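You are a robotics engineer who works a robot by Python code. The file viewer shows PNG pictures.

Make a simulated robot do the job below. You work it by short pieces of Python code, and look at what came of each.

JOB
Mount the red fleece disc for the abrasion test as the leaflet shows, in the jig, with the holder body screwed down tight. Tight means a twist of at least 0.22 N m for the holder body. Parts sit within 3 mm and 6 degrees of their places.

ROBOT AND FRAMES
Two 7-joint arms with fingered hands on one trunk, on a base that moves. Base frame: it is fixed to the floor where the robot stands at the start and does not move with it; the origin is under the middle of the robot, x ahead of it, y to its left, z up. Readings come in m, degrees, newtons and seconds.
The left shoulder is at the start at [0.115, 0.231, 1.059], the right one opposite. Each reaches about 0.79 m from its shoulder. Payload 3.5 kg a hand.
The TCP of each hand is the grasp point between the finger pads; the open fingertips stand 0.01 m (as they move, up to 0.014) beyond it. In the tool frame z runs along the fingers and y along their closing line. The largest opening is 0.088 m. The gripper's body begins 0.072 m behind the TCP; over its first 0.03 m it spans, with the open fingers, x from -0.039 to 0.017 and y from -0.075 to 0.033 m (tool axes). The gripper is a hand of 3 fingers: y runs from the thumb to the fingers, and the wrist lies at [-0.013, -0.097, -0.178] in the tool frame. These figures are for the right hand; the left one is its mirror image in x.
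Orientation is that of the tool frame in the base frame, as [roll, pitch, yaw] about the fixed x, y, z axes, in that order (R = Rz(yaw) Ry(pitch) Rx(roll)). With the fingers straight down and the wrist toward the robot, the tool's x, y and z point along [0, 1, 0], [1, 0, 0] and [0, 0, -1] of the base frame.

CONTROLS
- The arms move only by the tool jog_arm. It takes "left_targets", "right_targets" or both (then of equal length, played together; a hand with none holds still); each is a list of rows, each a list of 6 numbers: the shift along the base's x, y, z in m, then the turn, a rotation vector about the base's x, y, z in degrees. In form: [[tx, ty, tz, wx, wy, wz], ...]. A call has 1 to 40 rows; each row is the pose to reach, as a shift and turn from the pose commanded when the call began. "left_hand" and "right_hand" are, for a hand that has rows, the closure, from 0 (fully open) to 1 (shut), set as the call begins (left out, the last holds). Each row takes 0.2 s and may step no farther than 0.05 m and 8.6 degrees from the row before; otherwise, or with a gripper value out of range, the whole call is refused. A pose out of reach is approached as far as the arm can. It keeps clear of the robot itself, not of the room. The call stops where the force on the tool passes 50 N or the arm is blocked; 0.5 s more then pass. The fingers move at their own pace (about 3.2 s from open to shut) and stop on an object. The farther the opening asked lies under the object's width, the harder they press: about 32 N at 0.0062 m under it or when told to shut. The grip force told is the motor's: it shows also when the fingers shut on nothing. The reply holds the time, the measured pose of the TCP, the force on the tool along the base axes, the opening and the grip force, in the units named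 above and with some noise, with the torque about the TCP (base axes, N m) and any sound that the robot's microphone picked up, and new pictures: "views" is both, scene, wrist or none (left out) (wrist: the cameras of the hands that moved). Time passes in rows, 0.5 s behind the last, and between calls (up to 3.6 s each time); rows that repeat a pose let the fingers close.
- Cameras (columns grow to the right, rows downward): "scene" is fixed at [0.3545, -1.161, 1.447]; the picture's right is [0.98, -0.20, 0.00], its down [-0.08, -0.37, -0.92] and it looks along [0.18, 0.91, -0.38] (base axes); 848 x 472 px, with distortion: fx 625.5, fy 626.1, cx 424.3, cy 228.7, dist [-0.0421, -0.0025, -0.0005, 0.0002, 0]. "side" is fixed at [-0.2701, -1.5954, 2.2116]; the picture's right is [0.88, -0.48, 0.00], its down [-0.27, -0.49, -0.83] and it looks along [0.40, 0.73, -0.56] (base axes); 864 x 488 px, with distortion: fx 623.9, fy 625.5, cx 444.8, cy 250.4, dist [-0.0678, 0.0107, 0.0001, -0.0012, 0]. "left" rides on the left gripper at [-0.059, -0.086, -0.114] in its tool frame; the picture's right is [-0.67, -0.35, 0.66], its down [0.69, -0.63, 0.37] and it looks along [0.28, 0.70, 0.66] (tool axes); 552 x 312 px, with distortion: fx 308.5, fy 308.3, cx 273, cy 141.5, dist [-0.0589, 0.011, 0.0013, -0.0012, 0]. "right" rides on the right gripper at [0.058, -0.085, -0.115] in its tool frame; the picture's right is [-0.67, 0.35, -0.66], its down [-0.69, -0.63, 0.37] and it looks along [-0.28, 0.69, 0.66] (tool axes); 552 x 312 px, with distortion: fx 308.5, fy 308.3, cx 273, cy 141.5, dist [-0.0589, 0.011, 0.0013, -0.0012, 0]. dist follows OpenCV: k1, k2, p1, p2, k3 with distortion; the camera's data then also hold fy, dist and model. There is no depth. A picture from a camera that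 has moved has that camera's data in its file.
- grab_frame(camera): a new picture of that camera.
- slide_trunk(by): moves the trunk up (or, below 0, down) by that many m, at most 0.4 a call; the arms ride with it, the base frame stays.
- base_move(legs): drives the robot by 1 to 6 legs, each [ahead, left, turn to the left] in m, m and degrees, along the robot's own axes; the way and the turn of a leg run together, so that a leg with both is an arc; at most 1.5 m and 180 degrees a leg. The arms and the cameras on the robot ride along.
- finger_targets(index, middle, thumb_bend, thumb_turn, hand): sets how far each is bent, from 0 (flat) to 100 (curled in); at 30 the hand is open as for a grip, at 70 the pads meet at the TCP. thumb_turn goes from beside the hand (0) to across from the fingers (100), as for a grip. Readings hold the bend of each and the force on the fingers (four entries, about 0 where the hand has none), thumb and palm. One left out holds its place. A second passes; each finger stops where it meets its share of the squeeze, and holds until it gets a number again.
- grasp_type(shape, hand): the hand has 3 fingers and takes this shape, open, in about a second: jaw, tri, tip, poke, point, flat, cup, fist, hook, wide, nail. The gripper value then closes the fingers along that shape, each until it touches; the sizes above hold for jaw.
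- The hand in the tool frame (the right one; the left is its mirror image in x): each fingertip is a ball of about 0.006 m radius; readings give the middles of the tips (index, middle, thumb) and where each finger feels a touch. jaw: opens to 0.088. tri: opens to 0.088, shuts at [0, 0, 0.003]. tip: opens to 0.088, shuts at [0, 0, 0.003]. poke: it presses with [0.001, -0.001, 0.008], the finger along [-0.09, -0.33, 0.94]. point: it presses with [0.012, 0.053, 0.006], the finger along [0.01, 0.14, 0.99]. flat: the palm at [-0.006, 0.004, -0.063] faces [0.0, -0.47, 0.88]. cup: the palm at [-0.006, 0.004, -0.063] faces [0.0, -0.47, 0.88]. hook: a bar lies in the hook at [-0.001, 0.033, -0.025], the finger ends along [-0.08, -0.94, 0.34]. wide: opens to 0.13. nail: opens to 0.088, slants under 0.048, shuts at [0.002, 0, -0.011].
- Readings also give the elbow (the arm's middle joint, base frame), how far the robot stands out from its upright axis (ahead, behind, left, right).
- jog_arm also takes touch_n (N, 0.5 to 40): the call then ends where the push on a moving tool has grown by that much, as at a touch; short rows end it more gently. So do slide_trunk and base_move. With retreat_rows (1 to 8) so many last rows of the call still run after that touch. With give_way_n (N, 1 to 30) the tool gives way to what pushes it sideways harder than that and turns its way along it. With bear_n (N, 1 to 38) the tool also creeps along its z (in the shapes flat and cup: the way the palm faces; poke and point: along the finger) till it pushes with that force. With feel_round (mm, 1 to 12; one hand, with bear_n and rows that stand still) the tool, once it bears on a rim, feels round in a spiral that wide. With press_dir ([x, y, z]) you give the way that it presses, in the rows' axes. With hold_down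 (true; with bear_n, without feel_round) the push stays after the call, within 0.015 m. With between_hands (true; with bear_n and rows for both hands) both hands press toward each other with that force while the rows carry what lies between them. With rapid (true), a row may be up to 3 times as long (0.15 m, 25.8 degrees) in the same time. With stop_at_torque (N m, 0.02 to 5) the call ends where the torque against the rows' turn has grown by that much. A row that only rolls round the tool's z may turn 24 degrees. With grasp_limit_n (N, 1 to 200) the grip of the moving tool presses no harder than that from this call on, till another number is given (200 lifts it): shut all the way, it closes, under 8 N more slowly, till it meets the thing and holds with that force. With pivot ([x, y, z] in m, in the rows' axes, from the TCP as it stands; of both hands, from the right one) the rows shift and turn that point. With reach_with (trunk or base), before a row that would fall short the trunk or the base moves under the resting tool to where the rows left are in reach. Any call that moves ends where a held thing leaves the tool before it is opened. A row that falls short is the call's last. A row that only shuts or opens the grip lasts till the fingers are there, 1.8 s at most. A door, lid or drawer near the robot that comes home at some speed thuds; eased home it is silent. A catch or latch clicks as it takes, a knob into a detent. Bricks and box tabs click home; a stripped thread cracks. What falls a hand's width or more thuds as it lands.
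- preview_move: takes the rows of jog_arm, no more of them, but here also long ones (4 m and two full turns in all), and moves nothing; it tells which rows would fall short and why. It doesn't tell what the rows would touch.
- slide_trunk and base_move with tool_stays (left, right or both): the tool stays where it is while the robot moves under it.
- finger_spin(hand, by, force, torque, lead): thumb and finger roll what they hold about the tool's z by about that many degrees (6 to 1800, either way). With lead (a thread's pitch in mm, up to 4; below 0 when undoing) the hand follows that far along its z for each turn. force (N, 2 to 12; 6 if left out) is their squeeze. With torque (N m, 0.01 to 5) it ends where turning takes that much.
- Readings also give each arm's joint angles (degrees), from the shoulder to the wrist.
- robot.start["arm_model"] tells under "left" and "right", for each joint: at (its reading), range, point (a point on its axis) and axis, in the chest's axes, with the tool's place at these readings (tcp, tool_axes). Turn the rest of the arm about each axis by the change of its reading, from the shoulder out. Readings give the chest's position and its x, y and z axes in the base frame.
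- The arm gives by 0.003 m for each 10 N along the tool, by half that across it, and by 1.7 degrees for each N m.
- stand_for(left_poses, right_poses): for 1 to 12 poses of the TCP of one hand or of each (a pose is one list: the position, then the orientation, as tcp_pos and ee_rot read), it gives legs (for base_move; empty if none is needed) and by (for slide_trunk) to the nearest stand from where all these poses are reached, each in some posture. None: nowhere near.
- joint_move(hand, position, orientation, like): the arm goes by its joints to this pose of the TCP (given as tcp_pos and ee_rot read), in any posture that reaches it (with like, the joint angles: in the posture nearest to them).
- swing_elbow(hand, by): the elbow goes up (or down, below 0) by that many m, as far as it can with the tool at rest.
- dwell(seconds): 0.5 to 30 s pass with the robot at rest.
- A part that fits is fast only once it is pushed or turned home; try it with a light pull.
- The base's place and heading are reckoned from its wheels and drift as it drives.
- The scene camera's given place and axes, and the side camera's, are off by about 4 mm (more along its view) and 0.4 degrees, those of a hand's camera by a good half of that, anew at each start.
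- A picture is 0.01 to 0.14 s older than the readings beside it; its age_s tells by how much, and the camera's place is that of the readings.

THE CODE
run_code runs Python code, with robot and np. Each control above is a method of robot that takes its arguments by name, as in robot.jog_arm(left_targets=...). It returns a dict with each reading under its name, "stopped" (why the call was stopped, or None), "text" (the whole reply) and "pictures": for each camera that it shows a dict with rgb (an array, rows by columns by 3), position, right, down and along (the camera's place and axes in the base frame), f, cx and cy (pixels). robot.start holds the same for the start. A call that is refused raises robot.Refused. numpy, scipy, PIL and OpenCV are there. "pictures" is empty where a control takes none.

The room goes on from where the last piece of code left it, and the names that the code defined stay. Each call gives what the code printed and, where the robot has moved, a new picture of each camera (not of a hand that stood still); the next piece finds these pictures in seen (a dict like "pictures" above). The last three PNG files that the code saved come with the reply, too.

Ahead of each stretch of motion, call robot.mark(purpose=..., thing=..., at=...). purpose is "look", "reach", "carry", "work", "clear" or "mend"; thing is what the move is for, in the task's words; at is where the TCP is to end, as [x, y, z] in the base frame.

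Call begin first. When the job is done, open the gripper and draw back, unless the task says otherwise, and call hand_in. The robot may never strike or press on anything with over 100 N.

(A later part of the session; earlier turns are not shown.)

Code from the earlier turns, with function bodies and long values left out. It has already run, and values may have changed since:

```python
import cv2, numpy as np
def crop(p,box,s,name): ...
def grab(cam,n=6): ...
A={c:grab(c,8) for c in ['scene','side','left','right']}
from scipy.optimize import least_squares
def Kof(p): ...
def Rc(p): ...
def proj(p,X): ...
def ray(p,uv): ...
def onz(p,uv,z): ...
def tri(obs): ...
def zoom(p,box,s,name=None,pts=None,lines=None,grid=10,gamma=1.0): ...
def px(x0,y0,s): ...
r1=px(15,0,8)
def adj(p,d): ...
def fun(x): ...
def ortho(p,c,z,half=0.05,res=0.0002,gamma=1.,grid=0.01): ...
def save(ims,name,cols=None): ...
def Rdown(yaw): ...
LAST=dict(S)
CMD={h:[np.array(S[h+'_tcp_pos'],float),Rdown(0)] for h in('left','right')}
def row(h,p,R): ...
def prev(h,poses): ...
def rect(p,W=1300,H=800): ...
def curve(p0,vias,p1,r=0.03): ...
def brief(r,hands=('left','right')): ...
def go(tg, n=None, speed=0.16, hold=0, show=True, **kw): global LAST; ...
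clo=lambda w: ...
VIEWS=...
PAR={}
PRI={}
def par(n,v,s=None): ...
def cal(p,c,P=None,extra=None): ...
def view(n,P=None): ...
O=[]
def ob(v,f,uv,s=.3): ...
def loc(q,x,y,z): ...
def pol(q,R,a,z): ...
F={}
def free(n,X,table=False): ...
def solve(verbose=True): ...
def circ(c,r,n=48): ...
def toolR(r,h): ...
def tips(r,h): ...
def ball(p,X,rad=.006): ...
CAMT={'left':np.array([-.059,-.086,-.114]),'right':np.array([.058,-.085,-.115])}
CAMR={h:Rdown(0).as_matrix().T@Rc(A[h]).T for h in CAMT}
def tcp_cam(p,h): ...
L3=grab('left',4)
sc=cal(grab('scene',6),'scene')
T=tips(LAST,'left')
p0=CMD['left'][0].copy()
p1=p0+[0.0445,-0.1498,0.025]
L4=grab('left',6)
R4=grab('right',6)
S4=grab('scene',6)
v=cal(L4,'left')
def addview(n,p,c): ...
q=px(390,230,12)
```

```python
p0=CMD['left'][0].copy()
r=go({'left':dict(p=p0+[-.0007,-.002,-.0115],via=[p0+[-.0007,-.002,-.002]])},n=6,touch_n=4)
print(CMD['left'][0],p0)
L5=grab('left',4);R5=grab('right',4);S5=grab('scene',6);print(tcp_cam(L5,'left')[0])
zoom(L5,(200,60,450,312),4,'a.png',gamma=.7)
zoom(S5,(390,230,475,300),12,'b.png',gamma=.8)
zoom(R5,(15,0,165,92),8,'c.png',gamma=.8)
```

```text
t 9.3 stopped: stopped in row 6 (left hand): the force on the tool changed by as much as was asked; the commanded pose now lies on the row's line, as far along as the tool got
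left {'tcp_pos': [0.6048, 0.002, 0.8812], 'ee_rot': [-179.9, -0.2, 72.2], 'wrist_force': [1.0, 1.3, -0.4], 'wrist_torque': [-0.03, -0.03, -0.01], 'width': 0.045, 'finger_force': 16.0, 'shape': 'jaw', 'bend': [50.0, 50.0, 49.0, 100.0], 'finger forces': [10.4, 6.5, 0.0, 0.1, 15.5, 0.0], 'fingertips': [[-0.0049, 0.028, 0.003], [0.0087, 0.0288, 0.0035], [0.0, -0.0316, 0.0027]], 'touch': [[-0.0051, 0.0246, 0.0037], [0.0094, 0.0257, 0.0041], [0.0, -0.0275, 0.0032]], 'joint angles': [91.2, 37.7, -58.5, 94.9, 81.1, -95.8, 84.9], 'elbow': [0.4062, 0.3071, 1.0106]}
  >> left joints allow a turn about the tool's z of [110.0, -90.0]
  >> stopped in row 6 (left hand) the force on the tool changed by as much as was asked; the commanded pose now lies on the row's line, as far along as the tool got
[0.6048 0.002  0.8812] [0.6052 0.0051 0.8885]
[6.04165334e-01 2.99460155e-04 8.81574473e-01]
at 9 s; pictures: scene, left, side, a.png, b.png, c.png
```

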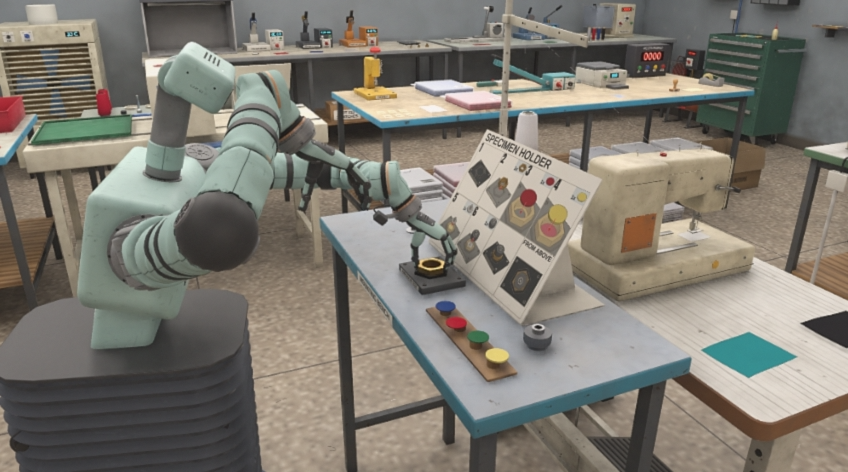

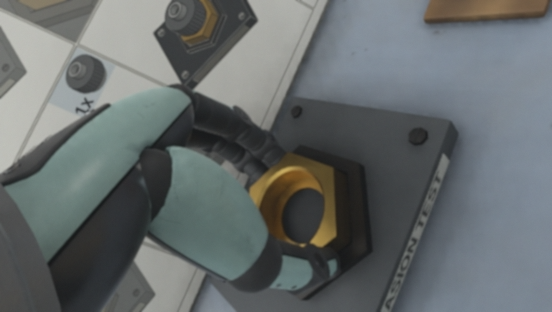

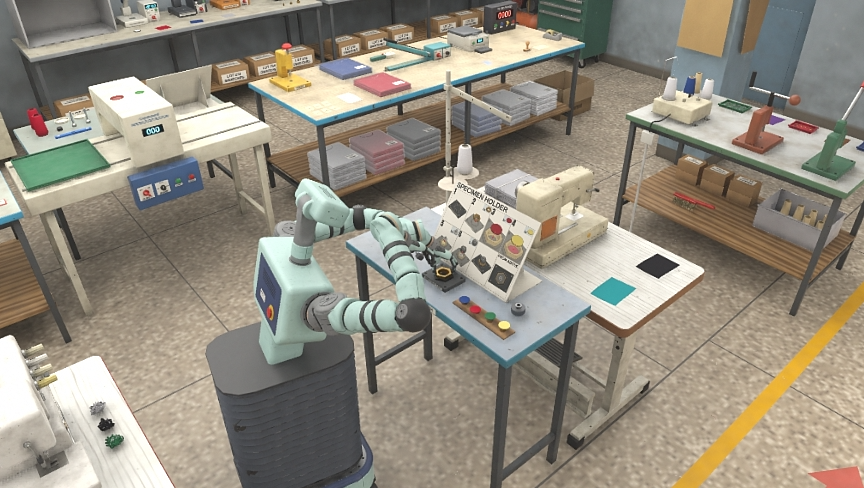

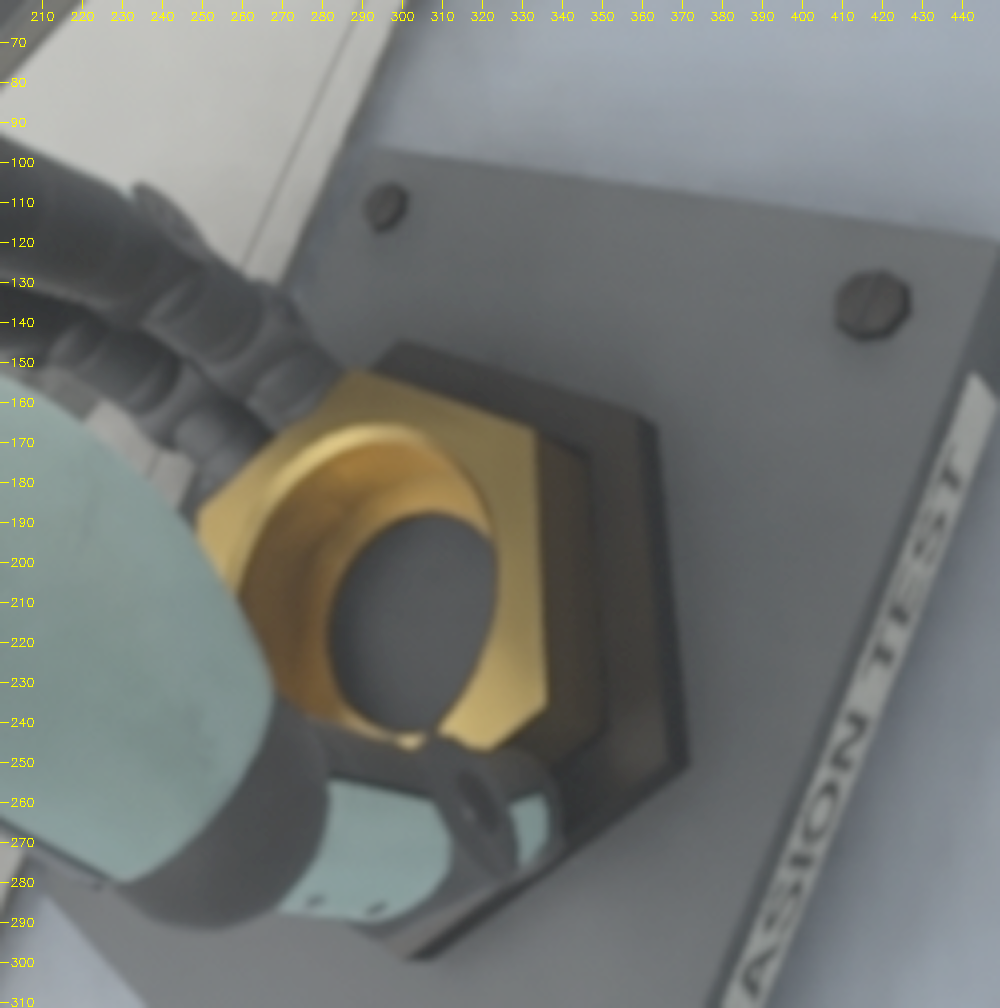

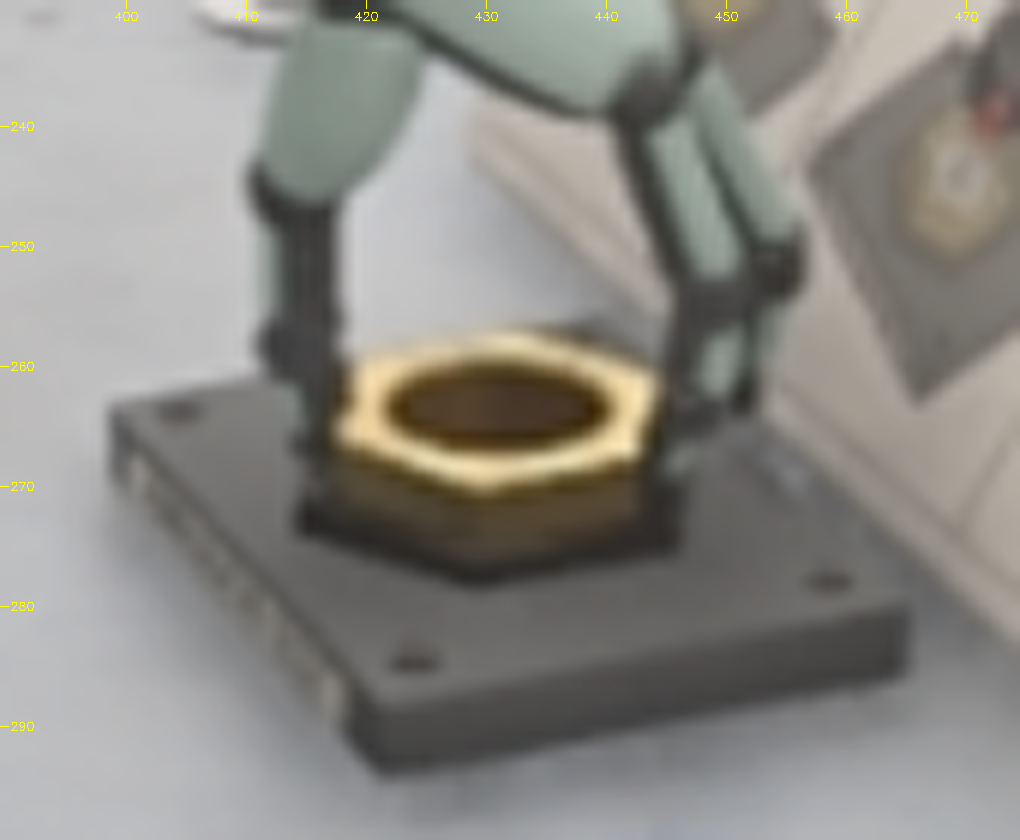

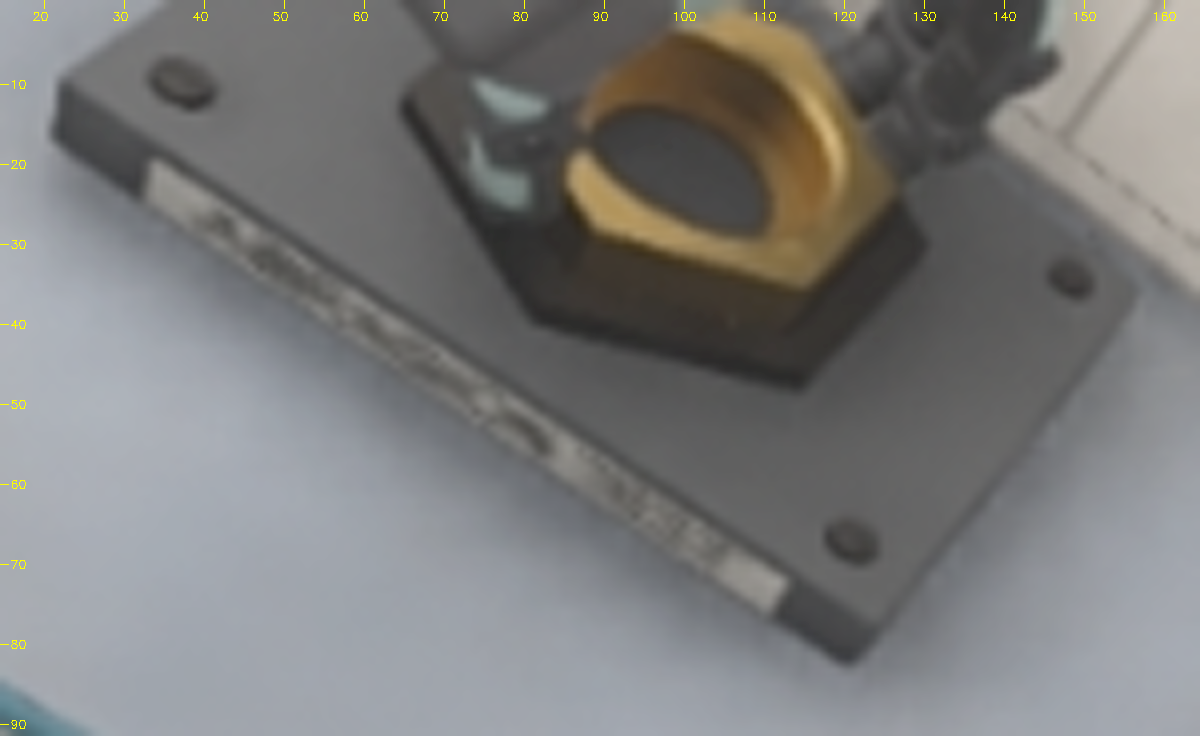

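```python
def fakecam(h,p,yaw):
    R=Rdown(yaw).as_matrix();M=R@CAMR[h];q=dict(A[h]);q['position']=np.array(p)+R@CAMT[h];q['right'],q['down'],q['along']=M.T;return q
JT=np.array([.6009,.0052,.8805])
for z in(.92,.95,.98):
    for y in(-18,-30,-40): print(z,y,proj(fakecam('left',[.612,.27,z],y),[JT,[.61,.27,.873]]).round().tolist())
r=prev('left',[([.6,.002,.93],-18),([.575,.15,.95],-24),([.612,.27,.95],-35),([.612,.27,.87],-35)])
```

```text
0.92 -18 [[594.0, -181.0], [335.0, 219.0]]
0.92 -30 [[485.0, -144.0], [336.0, 219.0]]
0.92 -40 [[418.0, -116.0], [336.0, 218.0]]
0.95 -18 [[591.0, -128.0], [359.0, 228.0]]
0.95 -30 [[493.0, -105.0], [359.0, 228.0]]
0.95 -40 [[431.0, -84.0], [359.0, 227.0]]
0.98 -18 [[589.0, -85.0], [378.0, 235.0]]
0.98 -30 [[500.0, -72.0], [378.0, 235.0]]
0.98 -40 [[441.0, -56.0], [378.0, 234.0]]
every row is in reach
left fingertips at the last pose, as now bent (base frame): [[0.631, 0.25, 0.868], [0.639, 0.261, 0.868], [0.585, 0.288, 0.868]]
at 9 s; pictures: scene, side
```

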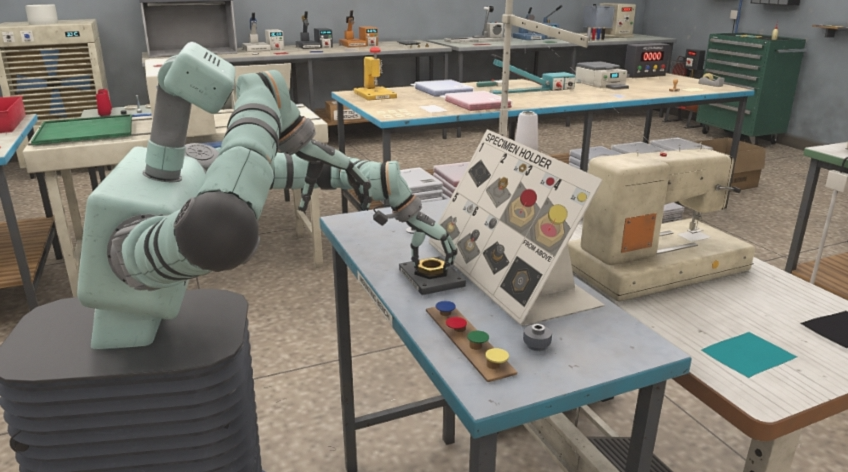

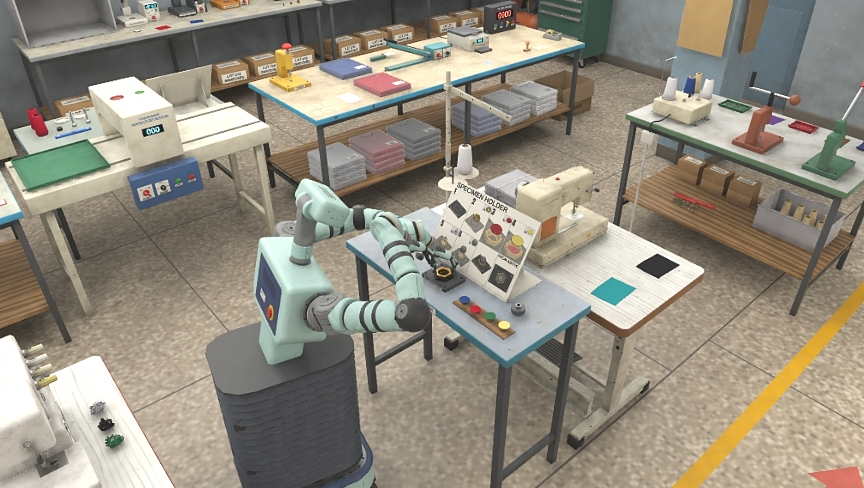

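```python
robot.mark(purpose='clear',thing='holder nut',at=[0.605,0.002,0.881])
r=go({'left':dict(grip=clo(0.060))},n=1)
R6=grab('right',6);S6=grab('scene',6)
p0=CMD['left'][0].copy()
robot.mark(purpose='reach',thing='red fleece disc',at=[0.601,-0.219,0.874])
r=go({'left':dict(p=[.612,.268,.905],yaw=-18,via=[p0+[0,0,.06],[.585,.15,.945],[.612,.268,.94]]),
      'right':dict(p=[.601,-.218,.902],yaw=19,via=[[.601,-.218,.96]],grip=clo(.052))})
R7=grab('right',6);L7=grab('left',6);S7=grab('scene',8)
print(tcp_cam(R7,'right')[0],tcp_cam(L7,'left')[0])
v=cal(R7,'right');T=tips(LAST,'right');sc=cal(S7,'scene');READ7=LAST
zoom(v,(60,60,400,312),3,'a.png',lines=[ball(v,t) for t in T]+[proj(v,circ(PAR['p_'+n],.019)) for n in('red','blue','green')])
zoom(sc,(420,280,510,350),12,'b.png',lines=[ball(sc,t) for t in T])
save([zoom(R6,(55,0,145,60),8,gamma=.8),zoom(S7,(395,245,470,298),10,gamma=.8)],'c.png')
```

```text
t 10.4 stopped: None
left {'tcp_pos': [0.6049, 0.0021, 0.8815], 'ee_rot': [-179.9, -0.2, 72.2], 'wrist_force': [0.9, -1.1, 0.1], 'mean force': [0.5, 0.32, -0.47], 'wrist_torque': [-0.03, 0.03, 0.02], 'width': 0.0617, 'finger_force': 0.1, 'shape': 'jaw', 'bend': [43.0, 42.0, 42.0, 99.0], 'finger forces': [0.2, 0.1, 0.1, 0.0, 0.0, 0.0], 'fingertips': [[-0.0056, 0.0357, 0.0044], [0.0102, 0.0355, 0.0029], [0.0001, -0.0366, 0.0025]], 'joint angles': [91.3, 37.7, -58.5, 95.0, 81.2, -95.9, 85.0], 'elbow': [0.4062, 0.3071, 1.0106]}
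  >> left joints allow a turn about the tool's z of [110.0, -90.0]
t 14.0 stopped: None
left {'tcp_pos': [0.6117, 0.2685, 0.9061], 'ee_rot': [-179.9, -0.2, 72.2], 'wrist_force': [0.1, -0.1, -0.3], 'wrist_torque': [0.01, 0.04, 0.0], 'width': 0.0618, 'finger_force': 0.2, 'shape': 'jaw', 'bend': [43.0, 42.0, 42.0, 99.0], 'finger forces': [0.0, 0.0, 0.1, 0.0, 0.1, 0.1], 'fingertips': [[-0.0056, 0.0357, 0.0044], [0.0102, 0.0355, 0.0029], [0.0001, -0.0366, 0.0025]], 'joint angles': [71.1, 74.1, -40.1, 101.9, 95.8, -80.8, 49.3], 'elbow': [0.2926, 0.4793, 1.0292]}
right {'tcp_pos': [0.5993, -0.2188, 0.9045], 'ee_rot': [-179.8, 0.2, 108.9], 'wrist_force': [0.4, 0.2, 0.0], 'wrist_torque': [0.01, 0.0, 0.01], 'width': 0.0535, 'finger_force': 0.2, 'shape': 'jaw', 'bend': [46.0, 46.0, 46.0, 99.0], 'finger forces': [0.1, 0.0, 0.0, 0.0, 0.0, 0.1], 'fingertips': [[0.0052, 0.0324, 0.0044], [-0.0093, 0.0318, 0.0029], [-0.0002, -0.0324, 0.0033]], 'joint angles': [72.9, 68.6, -40.6, 106.3, 92.7, -86.5, 58.4], 'elbow': [0.3126, -0.4607, 1.0202]}
  >> left joints allow a turn about the tool's z of [100.0, -90.0]
  >> right joints allow a turn about the tool's z of [80.0, -100.0]
[ 0.59998794 -0.21685091  0.90284016] [0.61073521 0.26817243 0.90654094]
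at 14 s; pictures: scene, right, left, side, a.png, b.png, c.png
```

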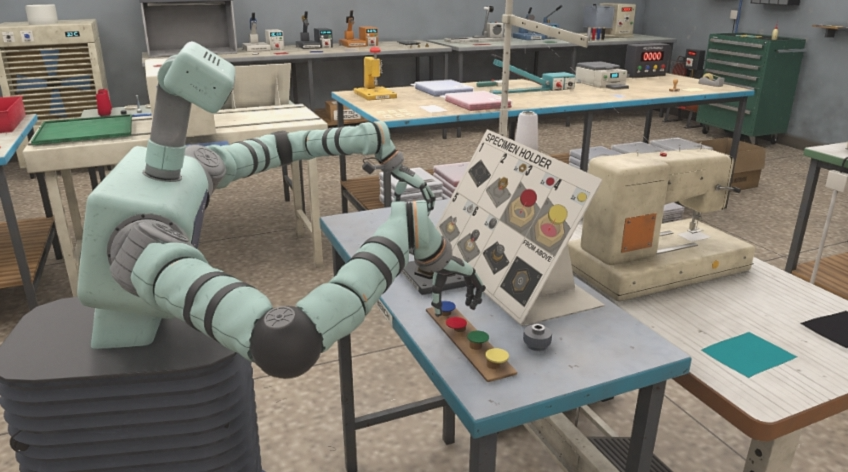

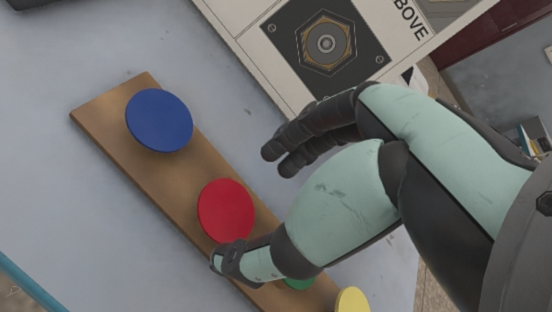

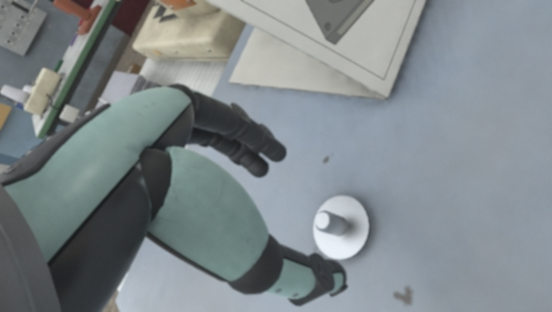

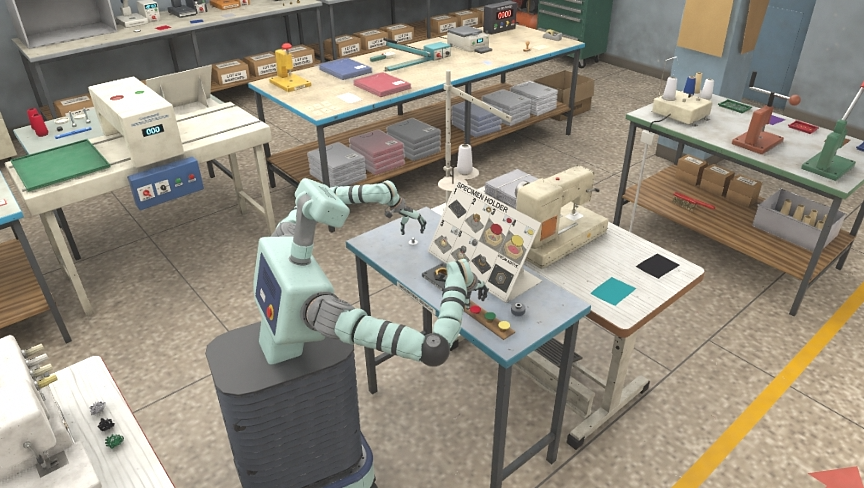

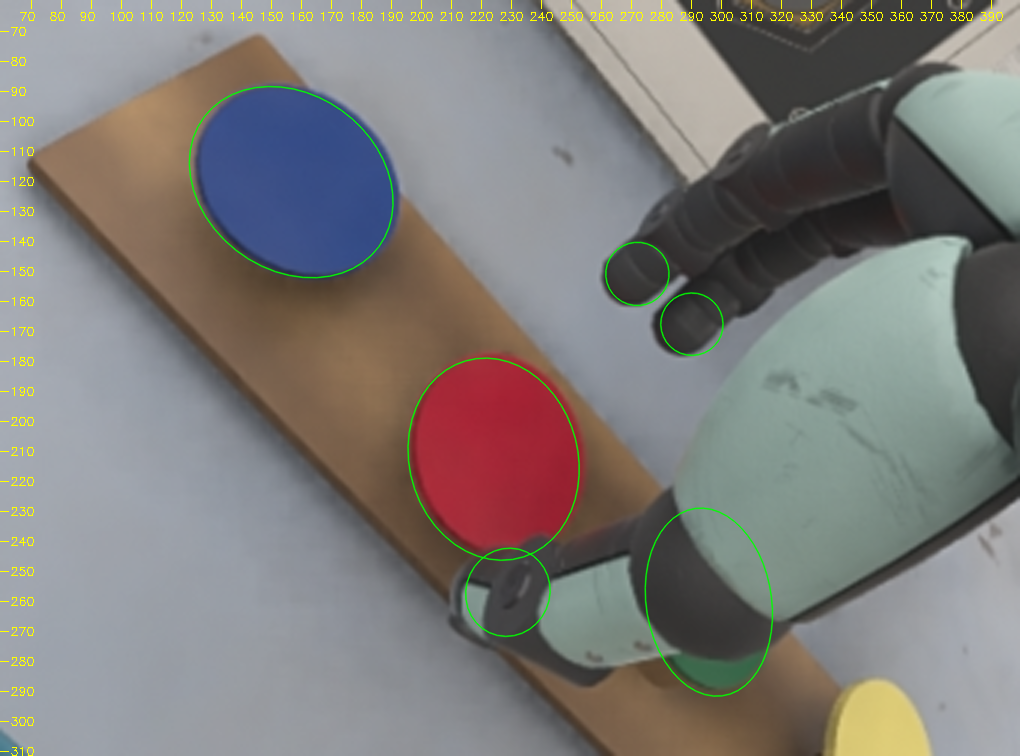

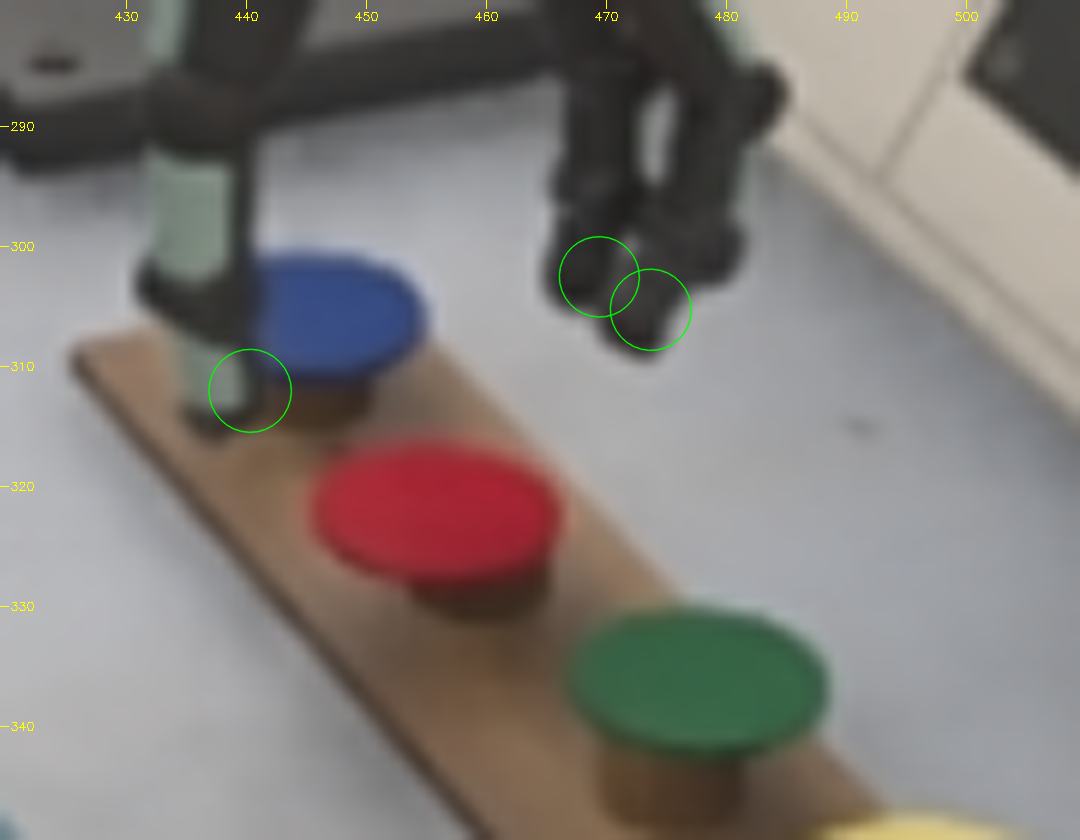

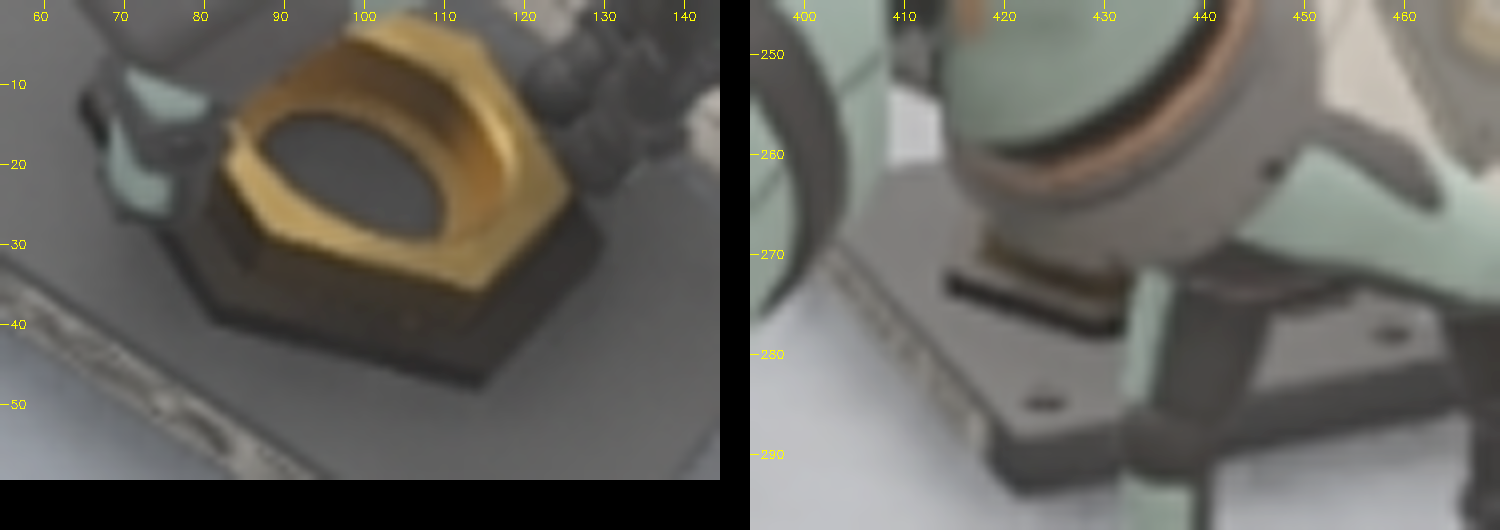

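```python
from scipy.ndimage import map_coordinates
def edges(p,c,r,chan,span=.003,n=72,sign=-1,mask=None):
    # radial search on the plane z=c[2] for the strongest edge of chan
    im=chan(p['rgb'].astype(float));out=[]
    ts=np.linspace(r-span,r+span,61)
    for a in np.linspace(0,2*np.pi,n,endpoint=False):
        if mask is not None and not mask(np.degrees(a)): continue
        uv=proj(p,np.c_[c[0]+ts*np.cos(a),c[1]+ts*np.sin(a),np.full(len(ts),c[2])])
        if uv.min()<1 or uv[:,0].max()>im.shape[1]-2 or uv[:,1].max()>im.shape[0]-2: continue
        g=sign*np.gradient(map_coordinates(im,[uv[:,1],uv[:,0]],order=3,prefilter=False))
        k=np.argmax(g);w=np.clip(g-.6*g[k],0,None)*(np.abs(np.arange(len(g))-k)<14)
        if 3<k<57 and g[k]>0: out.append(np.r_[(uv*w[:,None]).sum(0)/w.sum(),g[k]])
    return np.array(out)
def fitcirc(p,E,c,r,fixr=False):
    X=onz(p,E[:,:2],c[2])
    s=least_squares(lambda q:np.hypot(X[:,0]-q[0],X[:,1]-q[1])-(r if fixr else q[2]),[c[0],c[1],r],loss='cauchy',f_scale=.0002,x_scale=.001)
    return np.r_[s.x[:2],c[2]],s.x[2],np.median(np.abs(s.fun))
def findcirc(p,c,r,chan,span=.003,fixr=False,**k):
    c=np.array(c,float)
    for i in range(2):
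        E=edges(p,c,r,chan,span,**k);c,rr,e=fitcirc(p,E,c,r,fixr)
    return c,rr,e,E
CH=dict(red=lambda i:i[...,0]-1.4*i[...,1],blue=lambda i:i[...,2]-1.3*i[...,0],green=lambda i:i[...,1]-1.3*i[...,0],yellow=lambda i:i[...,0]+i[...,1]-i[...,2],lum=lambda i:i.mean(2))
addview('R7',R7,'right');addview('S7',S7,'scene');addview('L7',L7,'left')
new=[]
for vn in('R7','right','scene','side'):
    for n in('red','blue','green','yellow'):
        if vn=='R7' and n in('green','yellow'): continue
        v=view(vn);c,rr,e,E=findcirc(v,PAR['p_'+n],.019,CH[n],span=.003 if vn=='R7' else .006)
        print(vn,n,(c*1000).round(1),round(rr*1000,2),round(e*1000,2),len(E));new.append((vn,n,proj(v,c)[0],.2 if vn!='R7' else .3))
O[:]=[o for o in O if o[1] not in('red','blue','green','yellow')]+new
q=px(60,60,3);ob('R7','sp3',q(562,155),.7);ob('R7','brdNL',q(31,157),.7)
T=tips(READ7,'right');q2=px(420,280,12)
for k,(a,b) in enumerate([((633,275),(586,279)),((683,326),(638,318))]):
    n='tip7_%d'%k;free(n,T[k]);PRI['p_'+n]=(T[k].copy(),np.full(3,.001));ob('R7',n,q(*a),.7);ob('S7',n,q2(*b),.4)
solve(False)
for k in('jig','zt','p_red','p_yellow','p_tip7_0','p_tip7_1','v_R7','m_right'):print(k,(PAR[k]*1000).round(1))
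print(T)
zoom(R7,(180,125,320,290),6,'a.png',gamma=.7);zoom(L7,(295,140,425,312),6,'b.png')
```

```text
R7 red [ 601.1 -219.   871.8] 19.25 0.11 72
R7 blue [ 595.9 -156.4  871.2] 19.25 0.13 72
right red [ 600.1 -218.9  871.8] 19.29 0.18 72
right blue [ 594.7 -156.5  871.2] 19.21 0.2 72
right green [ 625.1 -271.9  872.3] 19.31 0.26 72
right yellow [ 641.4 -334.2  872.6] 19.58 0.23 72
scene red [ 599.9 -219.6  871.8] 19.86 0.4 72
scene blue [ 595.  -155.5  871.2] 18.97 0.45 72
scene green [ 624.8 -273.4  872.3] 19.85 0.41 72
scene yellow [ 640.5 -332.8  872.6] 19.33 0.18 72
side red [ 599.9 -219.2  871.8] 19.26 0.56 72
side blue [ 594.7 -155.9  871.2] 18.62 0.48 72
side green [ 624.5 -272.5  872.3] 19.17 0.8 72
side yellow [ 641.  -334.   872.6] 19.63 0.35 72
cost 56.0458517480678 308
  big right ib1 [-1.35 -0.21]
  big right ib5 [0.48 1.15]
  big L4 it4 [0.01 2.04]
  big S4 n4t4 [-1.01 -0.01]
jig [602.4   5.4 212.1]
zt [851.4]
p_red [ 601.6 -219.2  872.1]
p_yellow [ 641.8 -334.2  874. ]
p_tip7_0 [ 628.  -203.4  900.2]
p_tip7_1 [ 632.1 -217.2  900.8]
v_R7 [-0.2 -0.1  0.2 -0.  -0.2 -0.3]
m_right [ 0.8  1.1 -2.  -2.6  1.3  2. ]
[[ 0.62825919 -0.2034054   0.89996881]
 [ 0.63239157 -0.21731125  0.9015215 ]
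 [ 0.56870451 -0.22949833  0.90131383]]
at 14 s; pictures: a.png, b.png
```

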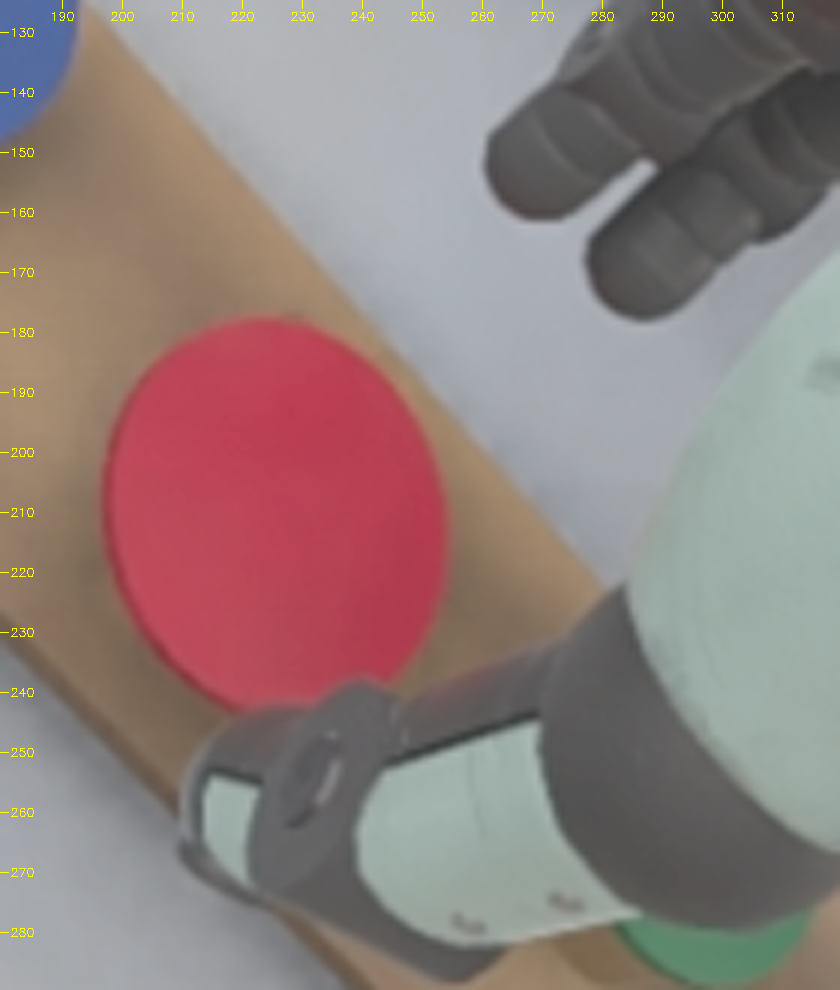

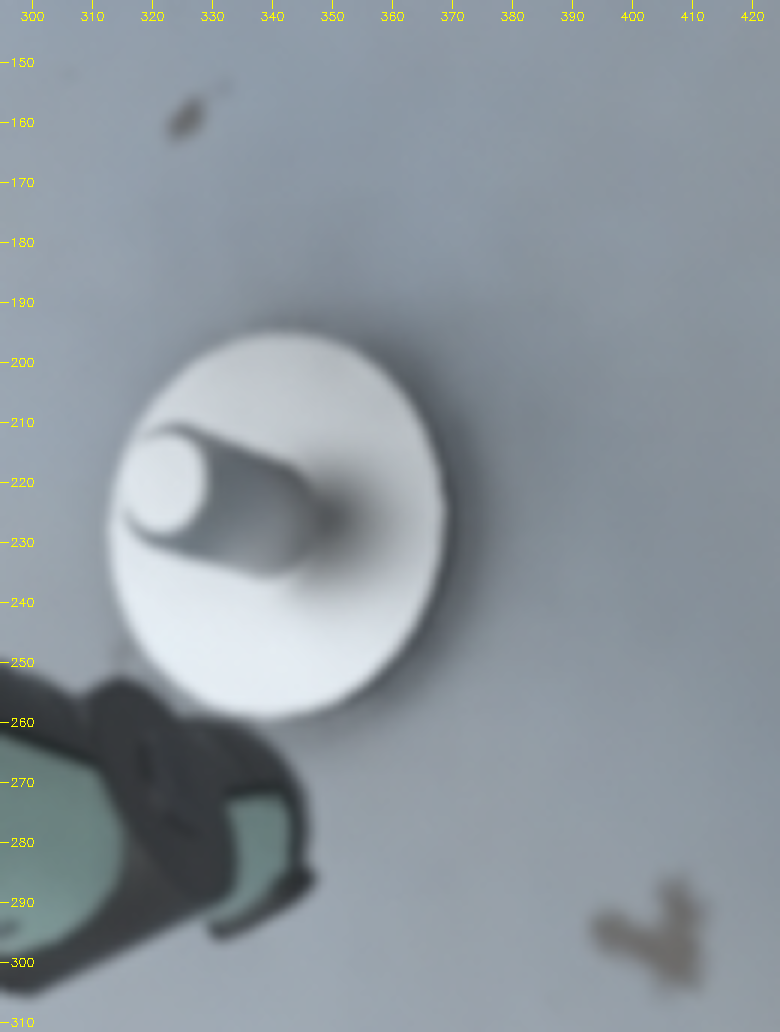

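```python
p0=CMD['right'][0].copy()
r=go({'right':dict(p=p0+[.003,.0008,-.0284],grip=clo(.046))},speed=.05)
R8=grab('right',4);S8=grab('scene',8);print(tcp_cam(R8,'right')[0],CMD['right'][0])
v=cal(R8,'right');T=tips(LAST,'right');sc=cal(S8,'scene');print(T)
print(findcirc(v,PAR['p_red'],.019,CH['red'])[:3])
zoom(v,(180,125,320,290),6,'a.png',lines=[ball(v,t) for t in T]+[proj(v,circ(PAR['p_red'],.019))],gamma=.7)
zoom(sc,(420,285,500,350),12,'b.png',lines=[ball(sc,t) for t in T],gamma=.7)
```

```text
t 15.1 stopped: None
right {'tcp_pos': [0.6024, -0.2173, 0.8762], 'ee_rot': [-179.7, 0.2, 108.9], 'wrist_force': [-0.6, 0.2, -0.2], 'wrist_torque': [0.03, 0.02, 0.01], 'width': 0.0455, 'finger_force': 0.1, 'shape': 'jaw', 'bend': [49.0, 49.0, 50.0, 100.0], 'finger forces': [0.0, 0.1, 0.0, 0.1, 0.0, 0.0], 'fingertips': [[0.0049, 0.0289, 0.0046], [-0.0086, 0.0293, 0.0031], [-0.0002, -0.0293, 0.0018]], 'joint angles': [69.9, 67.1, -41.2, 105.7, 88.4, -83.4, 57.1], 'elbow': [0.3109, -0.4617, 1.001]}
  >> right joints allow a turn about the tool's z of [80.0, -110.0]
[ 0.60409262 -0.21638519  0.87411875] [ 0.604  -0.2172  0.8736]
[[ 0.62813689 -0.20332662  0.87143167]
 [ 0.63289392 -0.21596164  0.87297667]
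 [ 0.57473781 -0.22698836  0.87455415]]
(array([ 0.60172827, -0.21862875,  0.87212682]), np.float64(0.01938005814639217), np.float64(0.00027344362108056713))
at 15 s; pictures: scene, right, side, a.png, b.png
```

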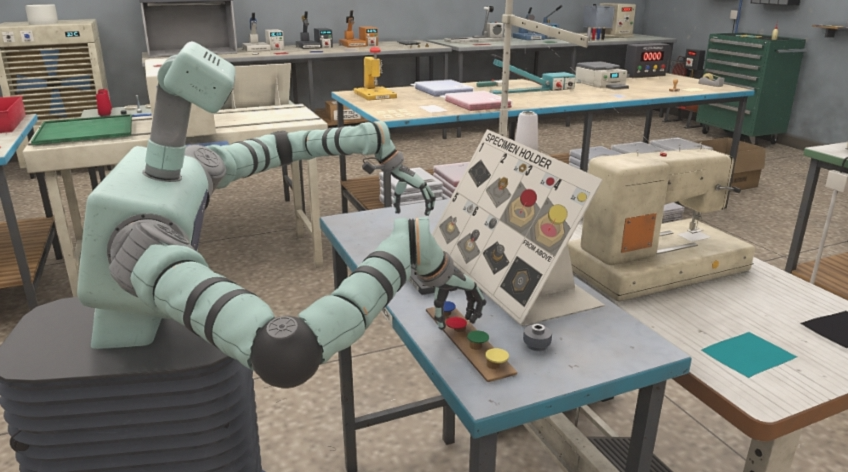

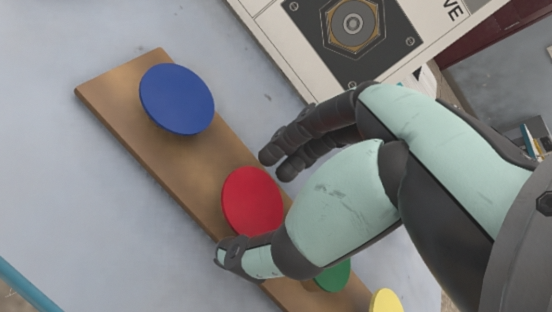

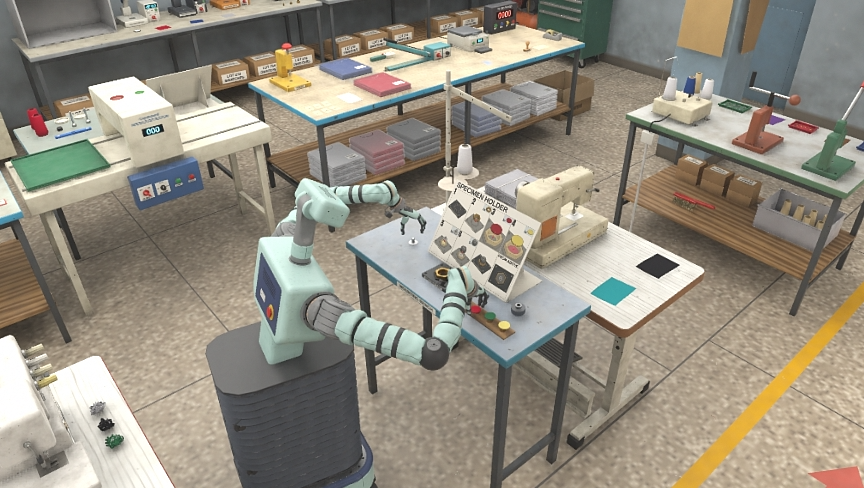

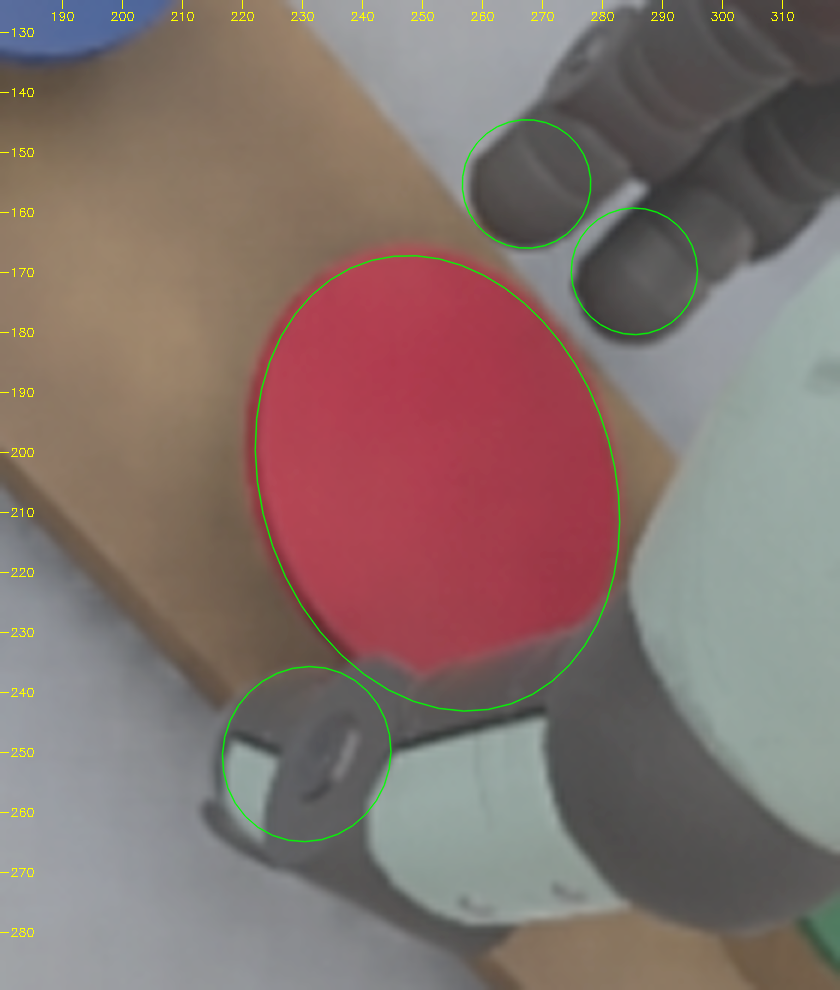

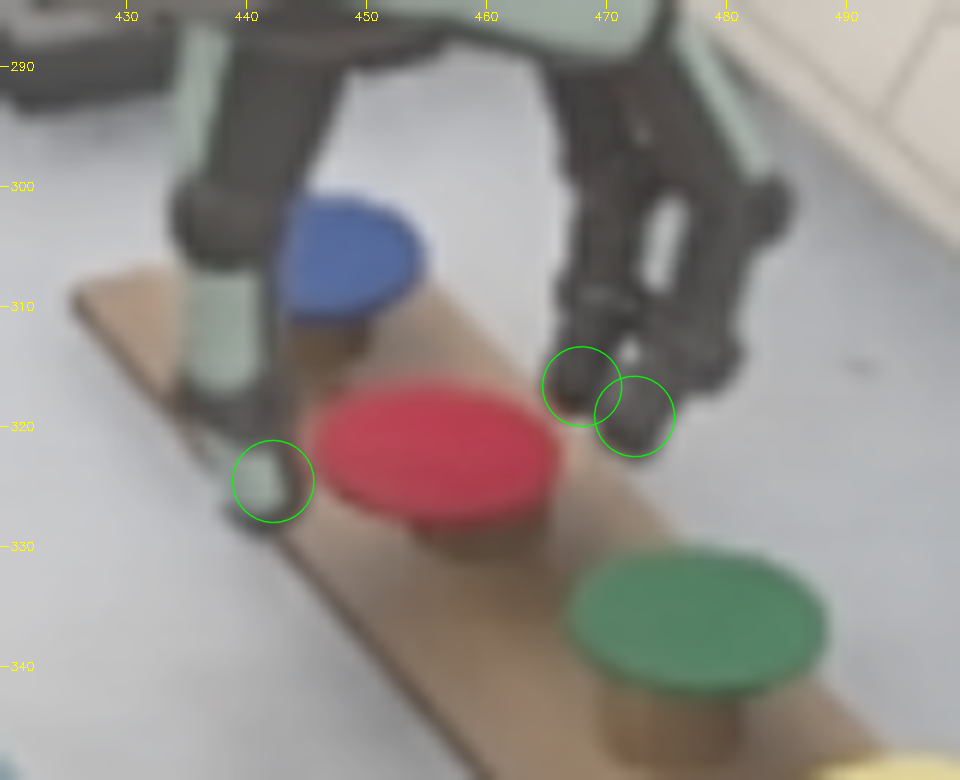

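```python
p0=CMD['right'][0].copy()
r=go({'right':dict(p=p0+[0,-.0004,-.0007],grip=clo(.028))},n=1,hold=2,grasp_limit_n=4)
R9=grab('right',4);S9=grab('scene',8);print(tcp_cam(R9,'right')[0],CMD['right'][0])
v=cal(R9,'right');T=tips(LAST,'right');sc=cal(S9,'scene');print(T)
print(findcirc(v,PAR['p_red'],.019,CH['red'])[:3])
zoom(v,(180,125,320,290),6,'a.png',lines=[ball(v,t) for t in T]+[proj(v,circ(PAR['p_red'],.019))],gamma=.7)
zoom(sc,(420,285,500,350),12,'b.png',gamma=.7)
```

```text
t 16.5 stopped: None
right {'tcp_pos': [0.6025, -0.2176, 0.8757], 'ee_rot': [-179.7, 0.2, 108.9], 'wrist_force': [0.3, 0.0, 0.1], 'mean force': [0.45, 0.87, 0.66], 'wrist_torque': [0.01, -0.01, 0.02], 'width': 0.0345, 'finger_force': 4.4, 'shape': 'jaw', 'bend': [56.0, 56.0, 53.0, 100.0], 'finger forces': [2.6, 0.8, 0.0, 0.1, 3.0, 0.0], 'fingertips': [[0.0054, 0.022, 0.0033], [-0.0086, 0.0222, 0.0029], [-0.0001, -0.0232, 0.0014]], 'touch': [[0.0058, 0.0178, 0.0028], [-0.0065, 0.0168, 0.0028], [-0.0008, -0.0193, 0.0027]], 'joint angles': [69.8, 67.1, -41.2, 105.7, 88.3, -83.3, 57.1], 'elbow': [0.3143, -0.4604, 1.0017]}
  >> right joints allow a turn about the tool's z of [80.0, -110.0]
[ 0.60417367 -0.21669764  0.87360544] [ 0.604  -0.2176  0.8729]
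[[ 0.62155196 -0.20538196  0.87226603]
 [ 0.62627752 -0.2185603   0.87271384]
 [ 0.58057802 -0.22521599  0.87442185]]
(array([ 0.60224734, -0.21929545,  0.87212682]), np.float64(0.01947526553028442), np.float64(0.00022661005472326273))
at 17 s; pictures: scene, right, side, a.png, b.png
```

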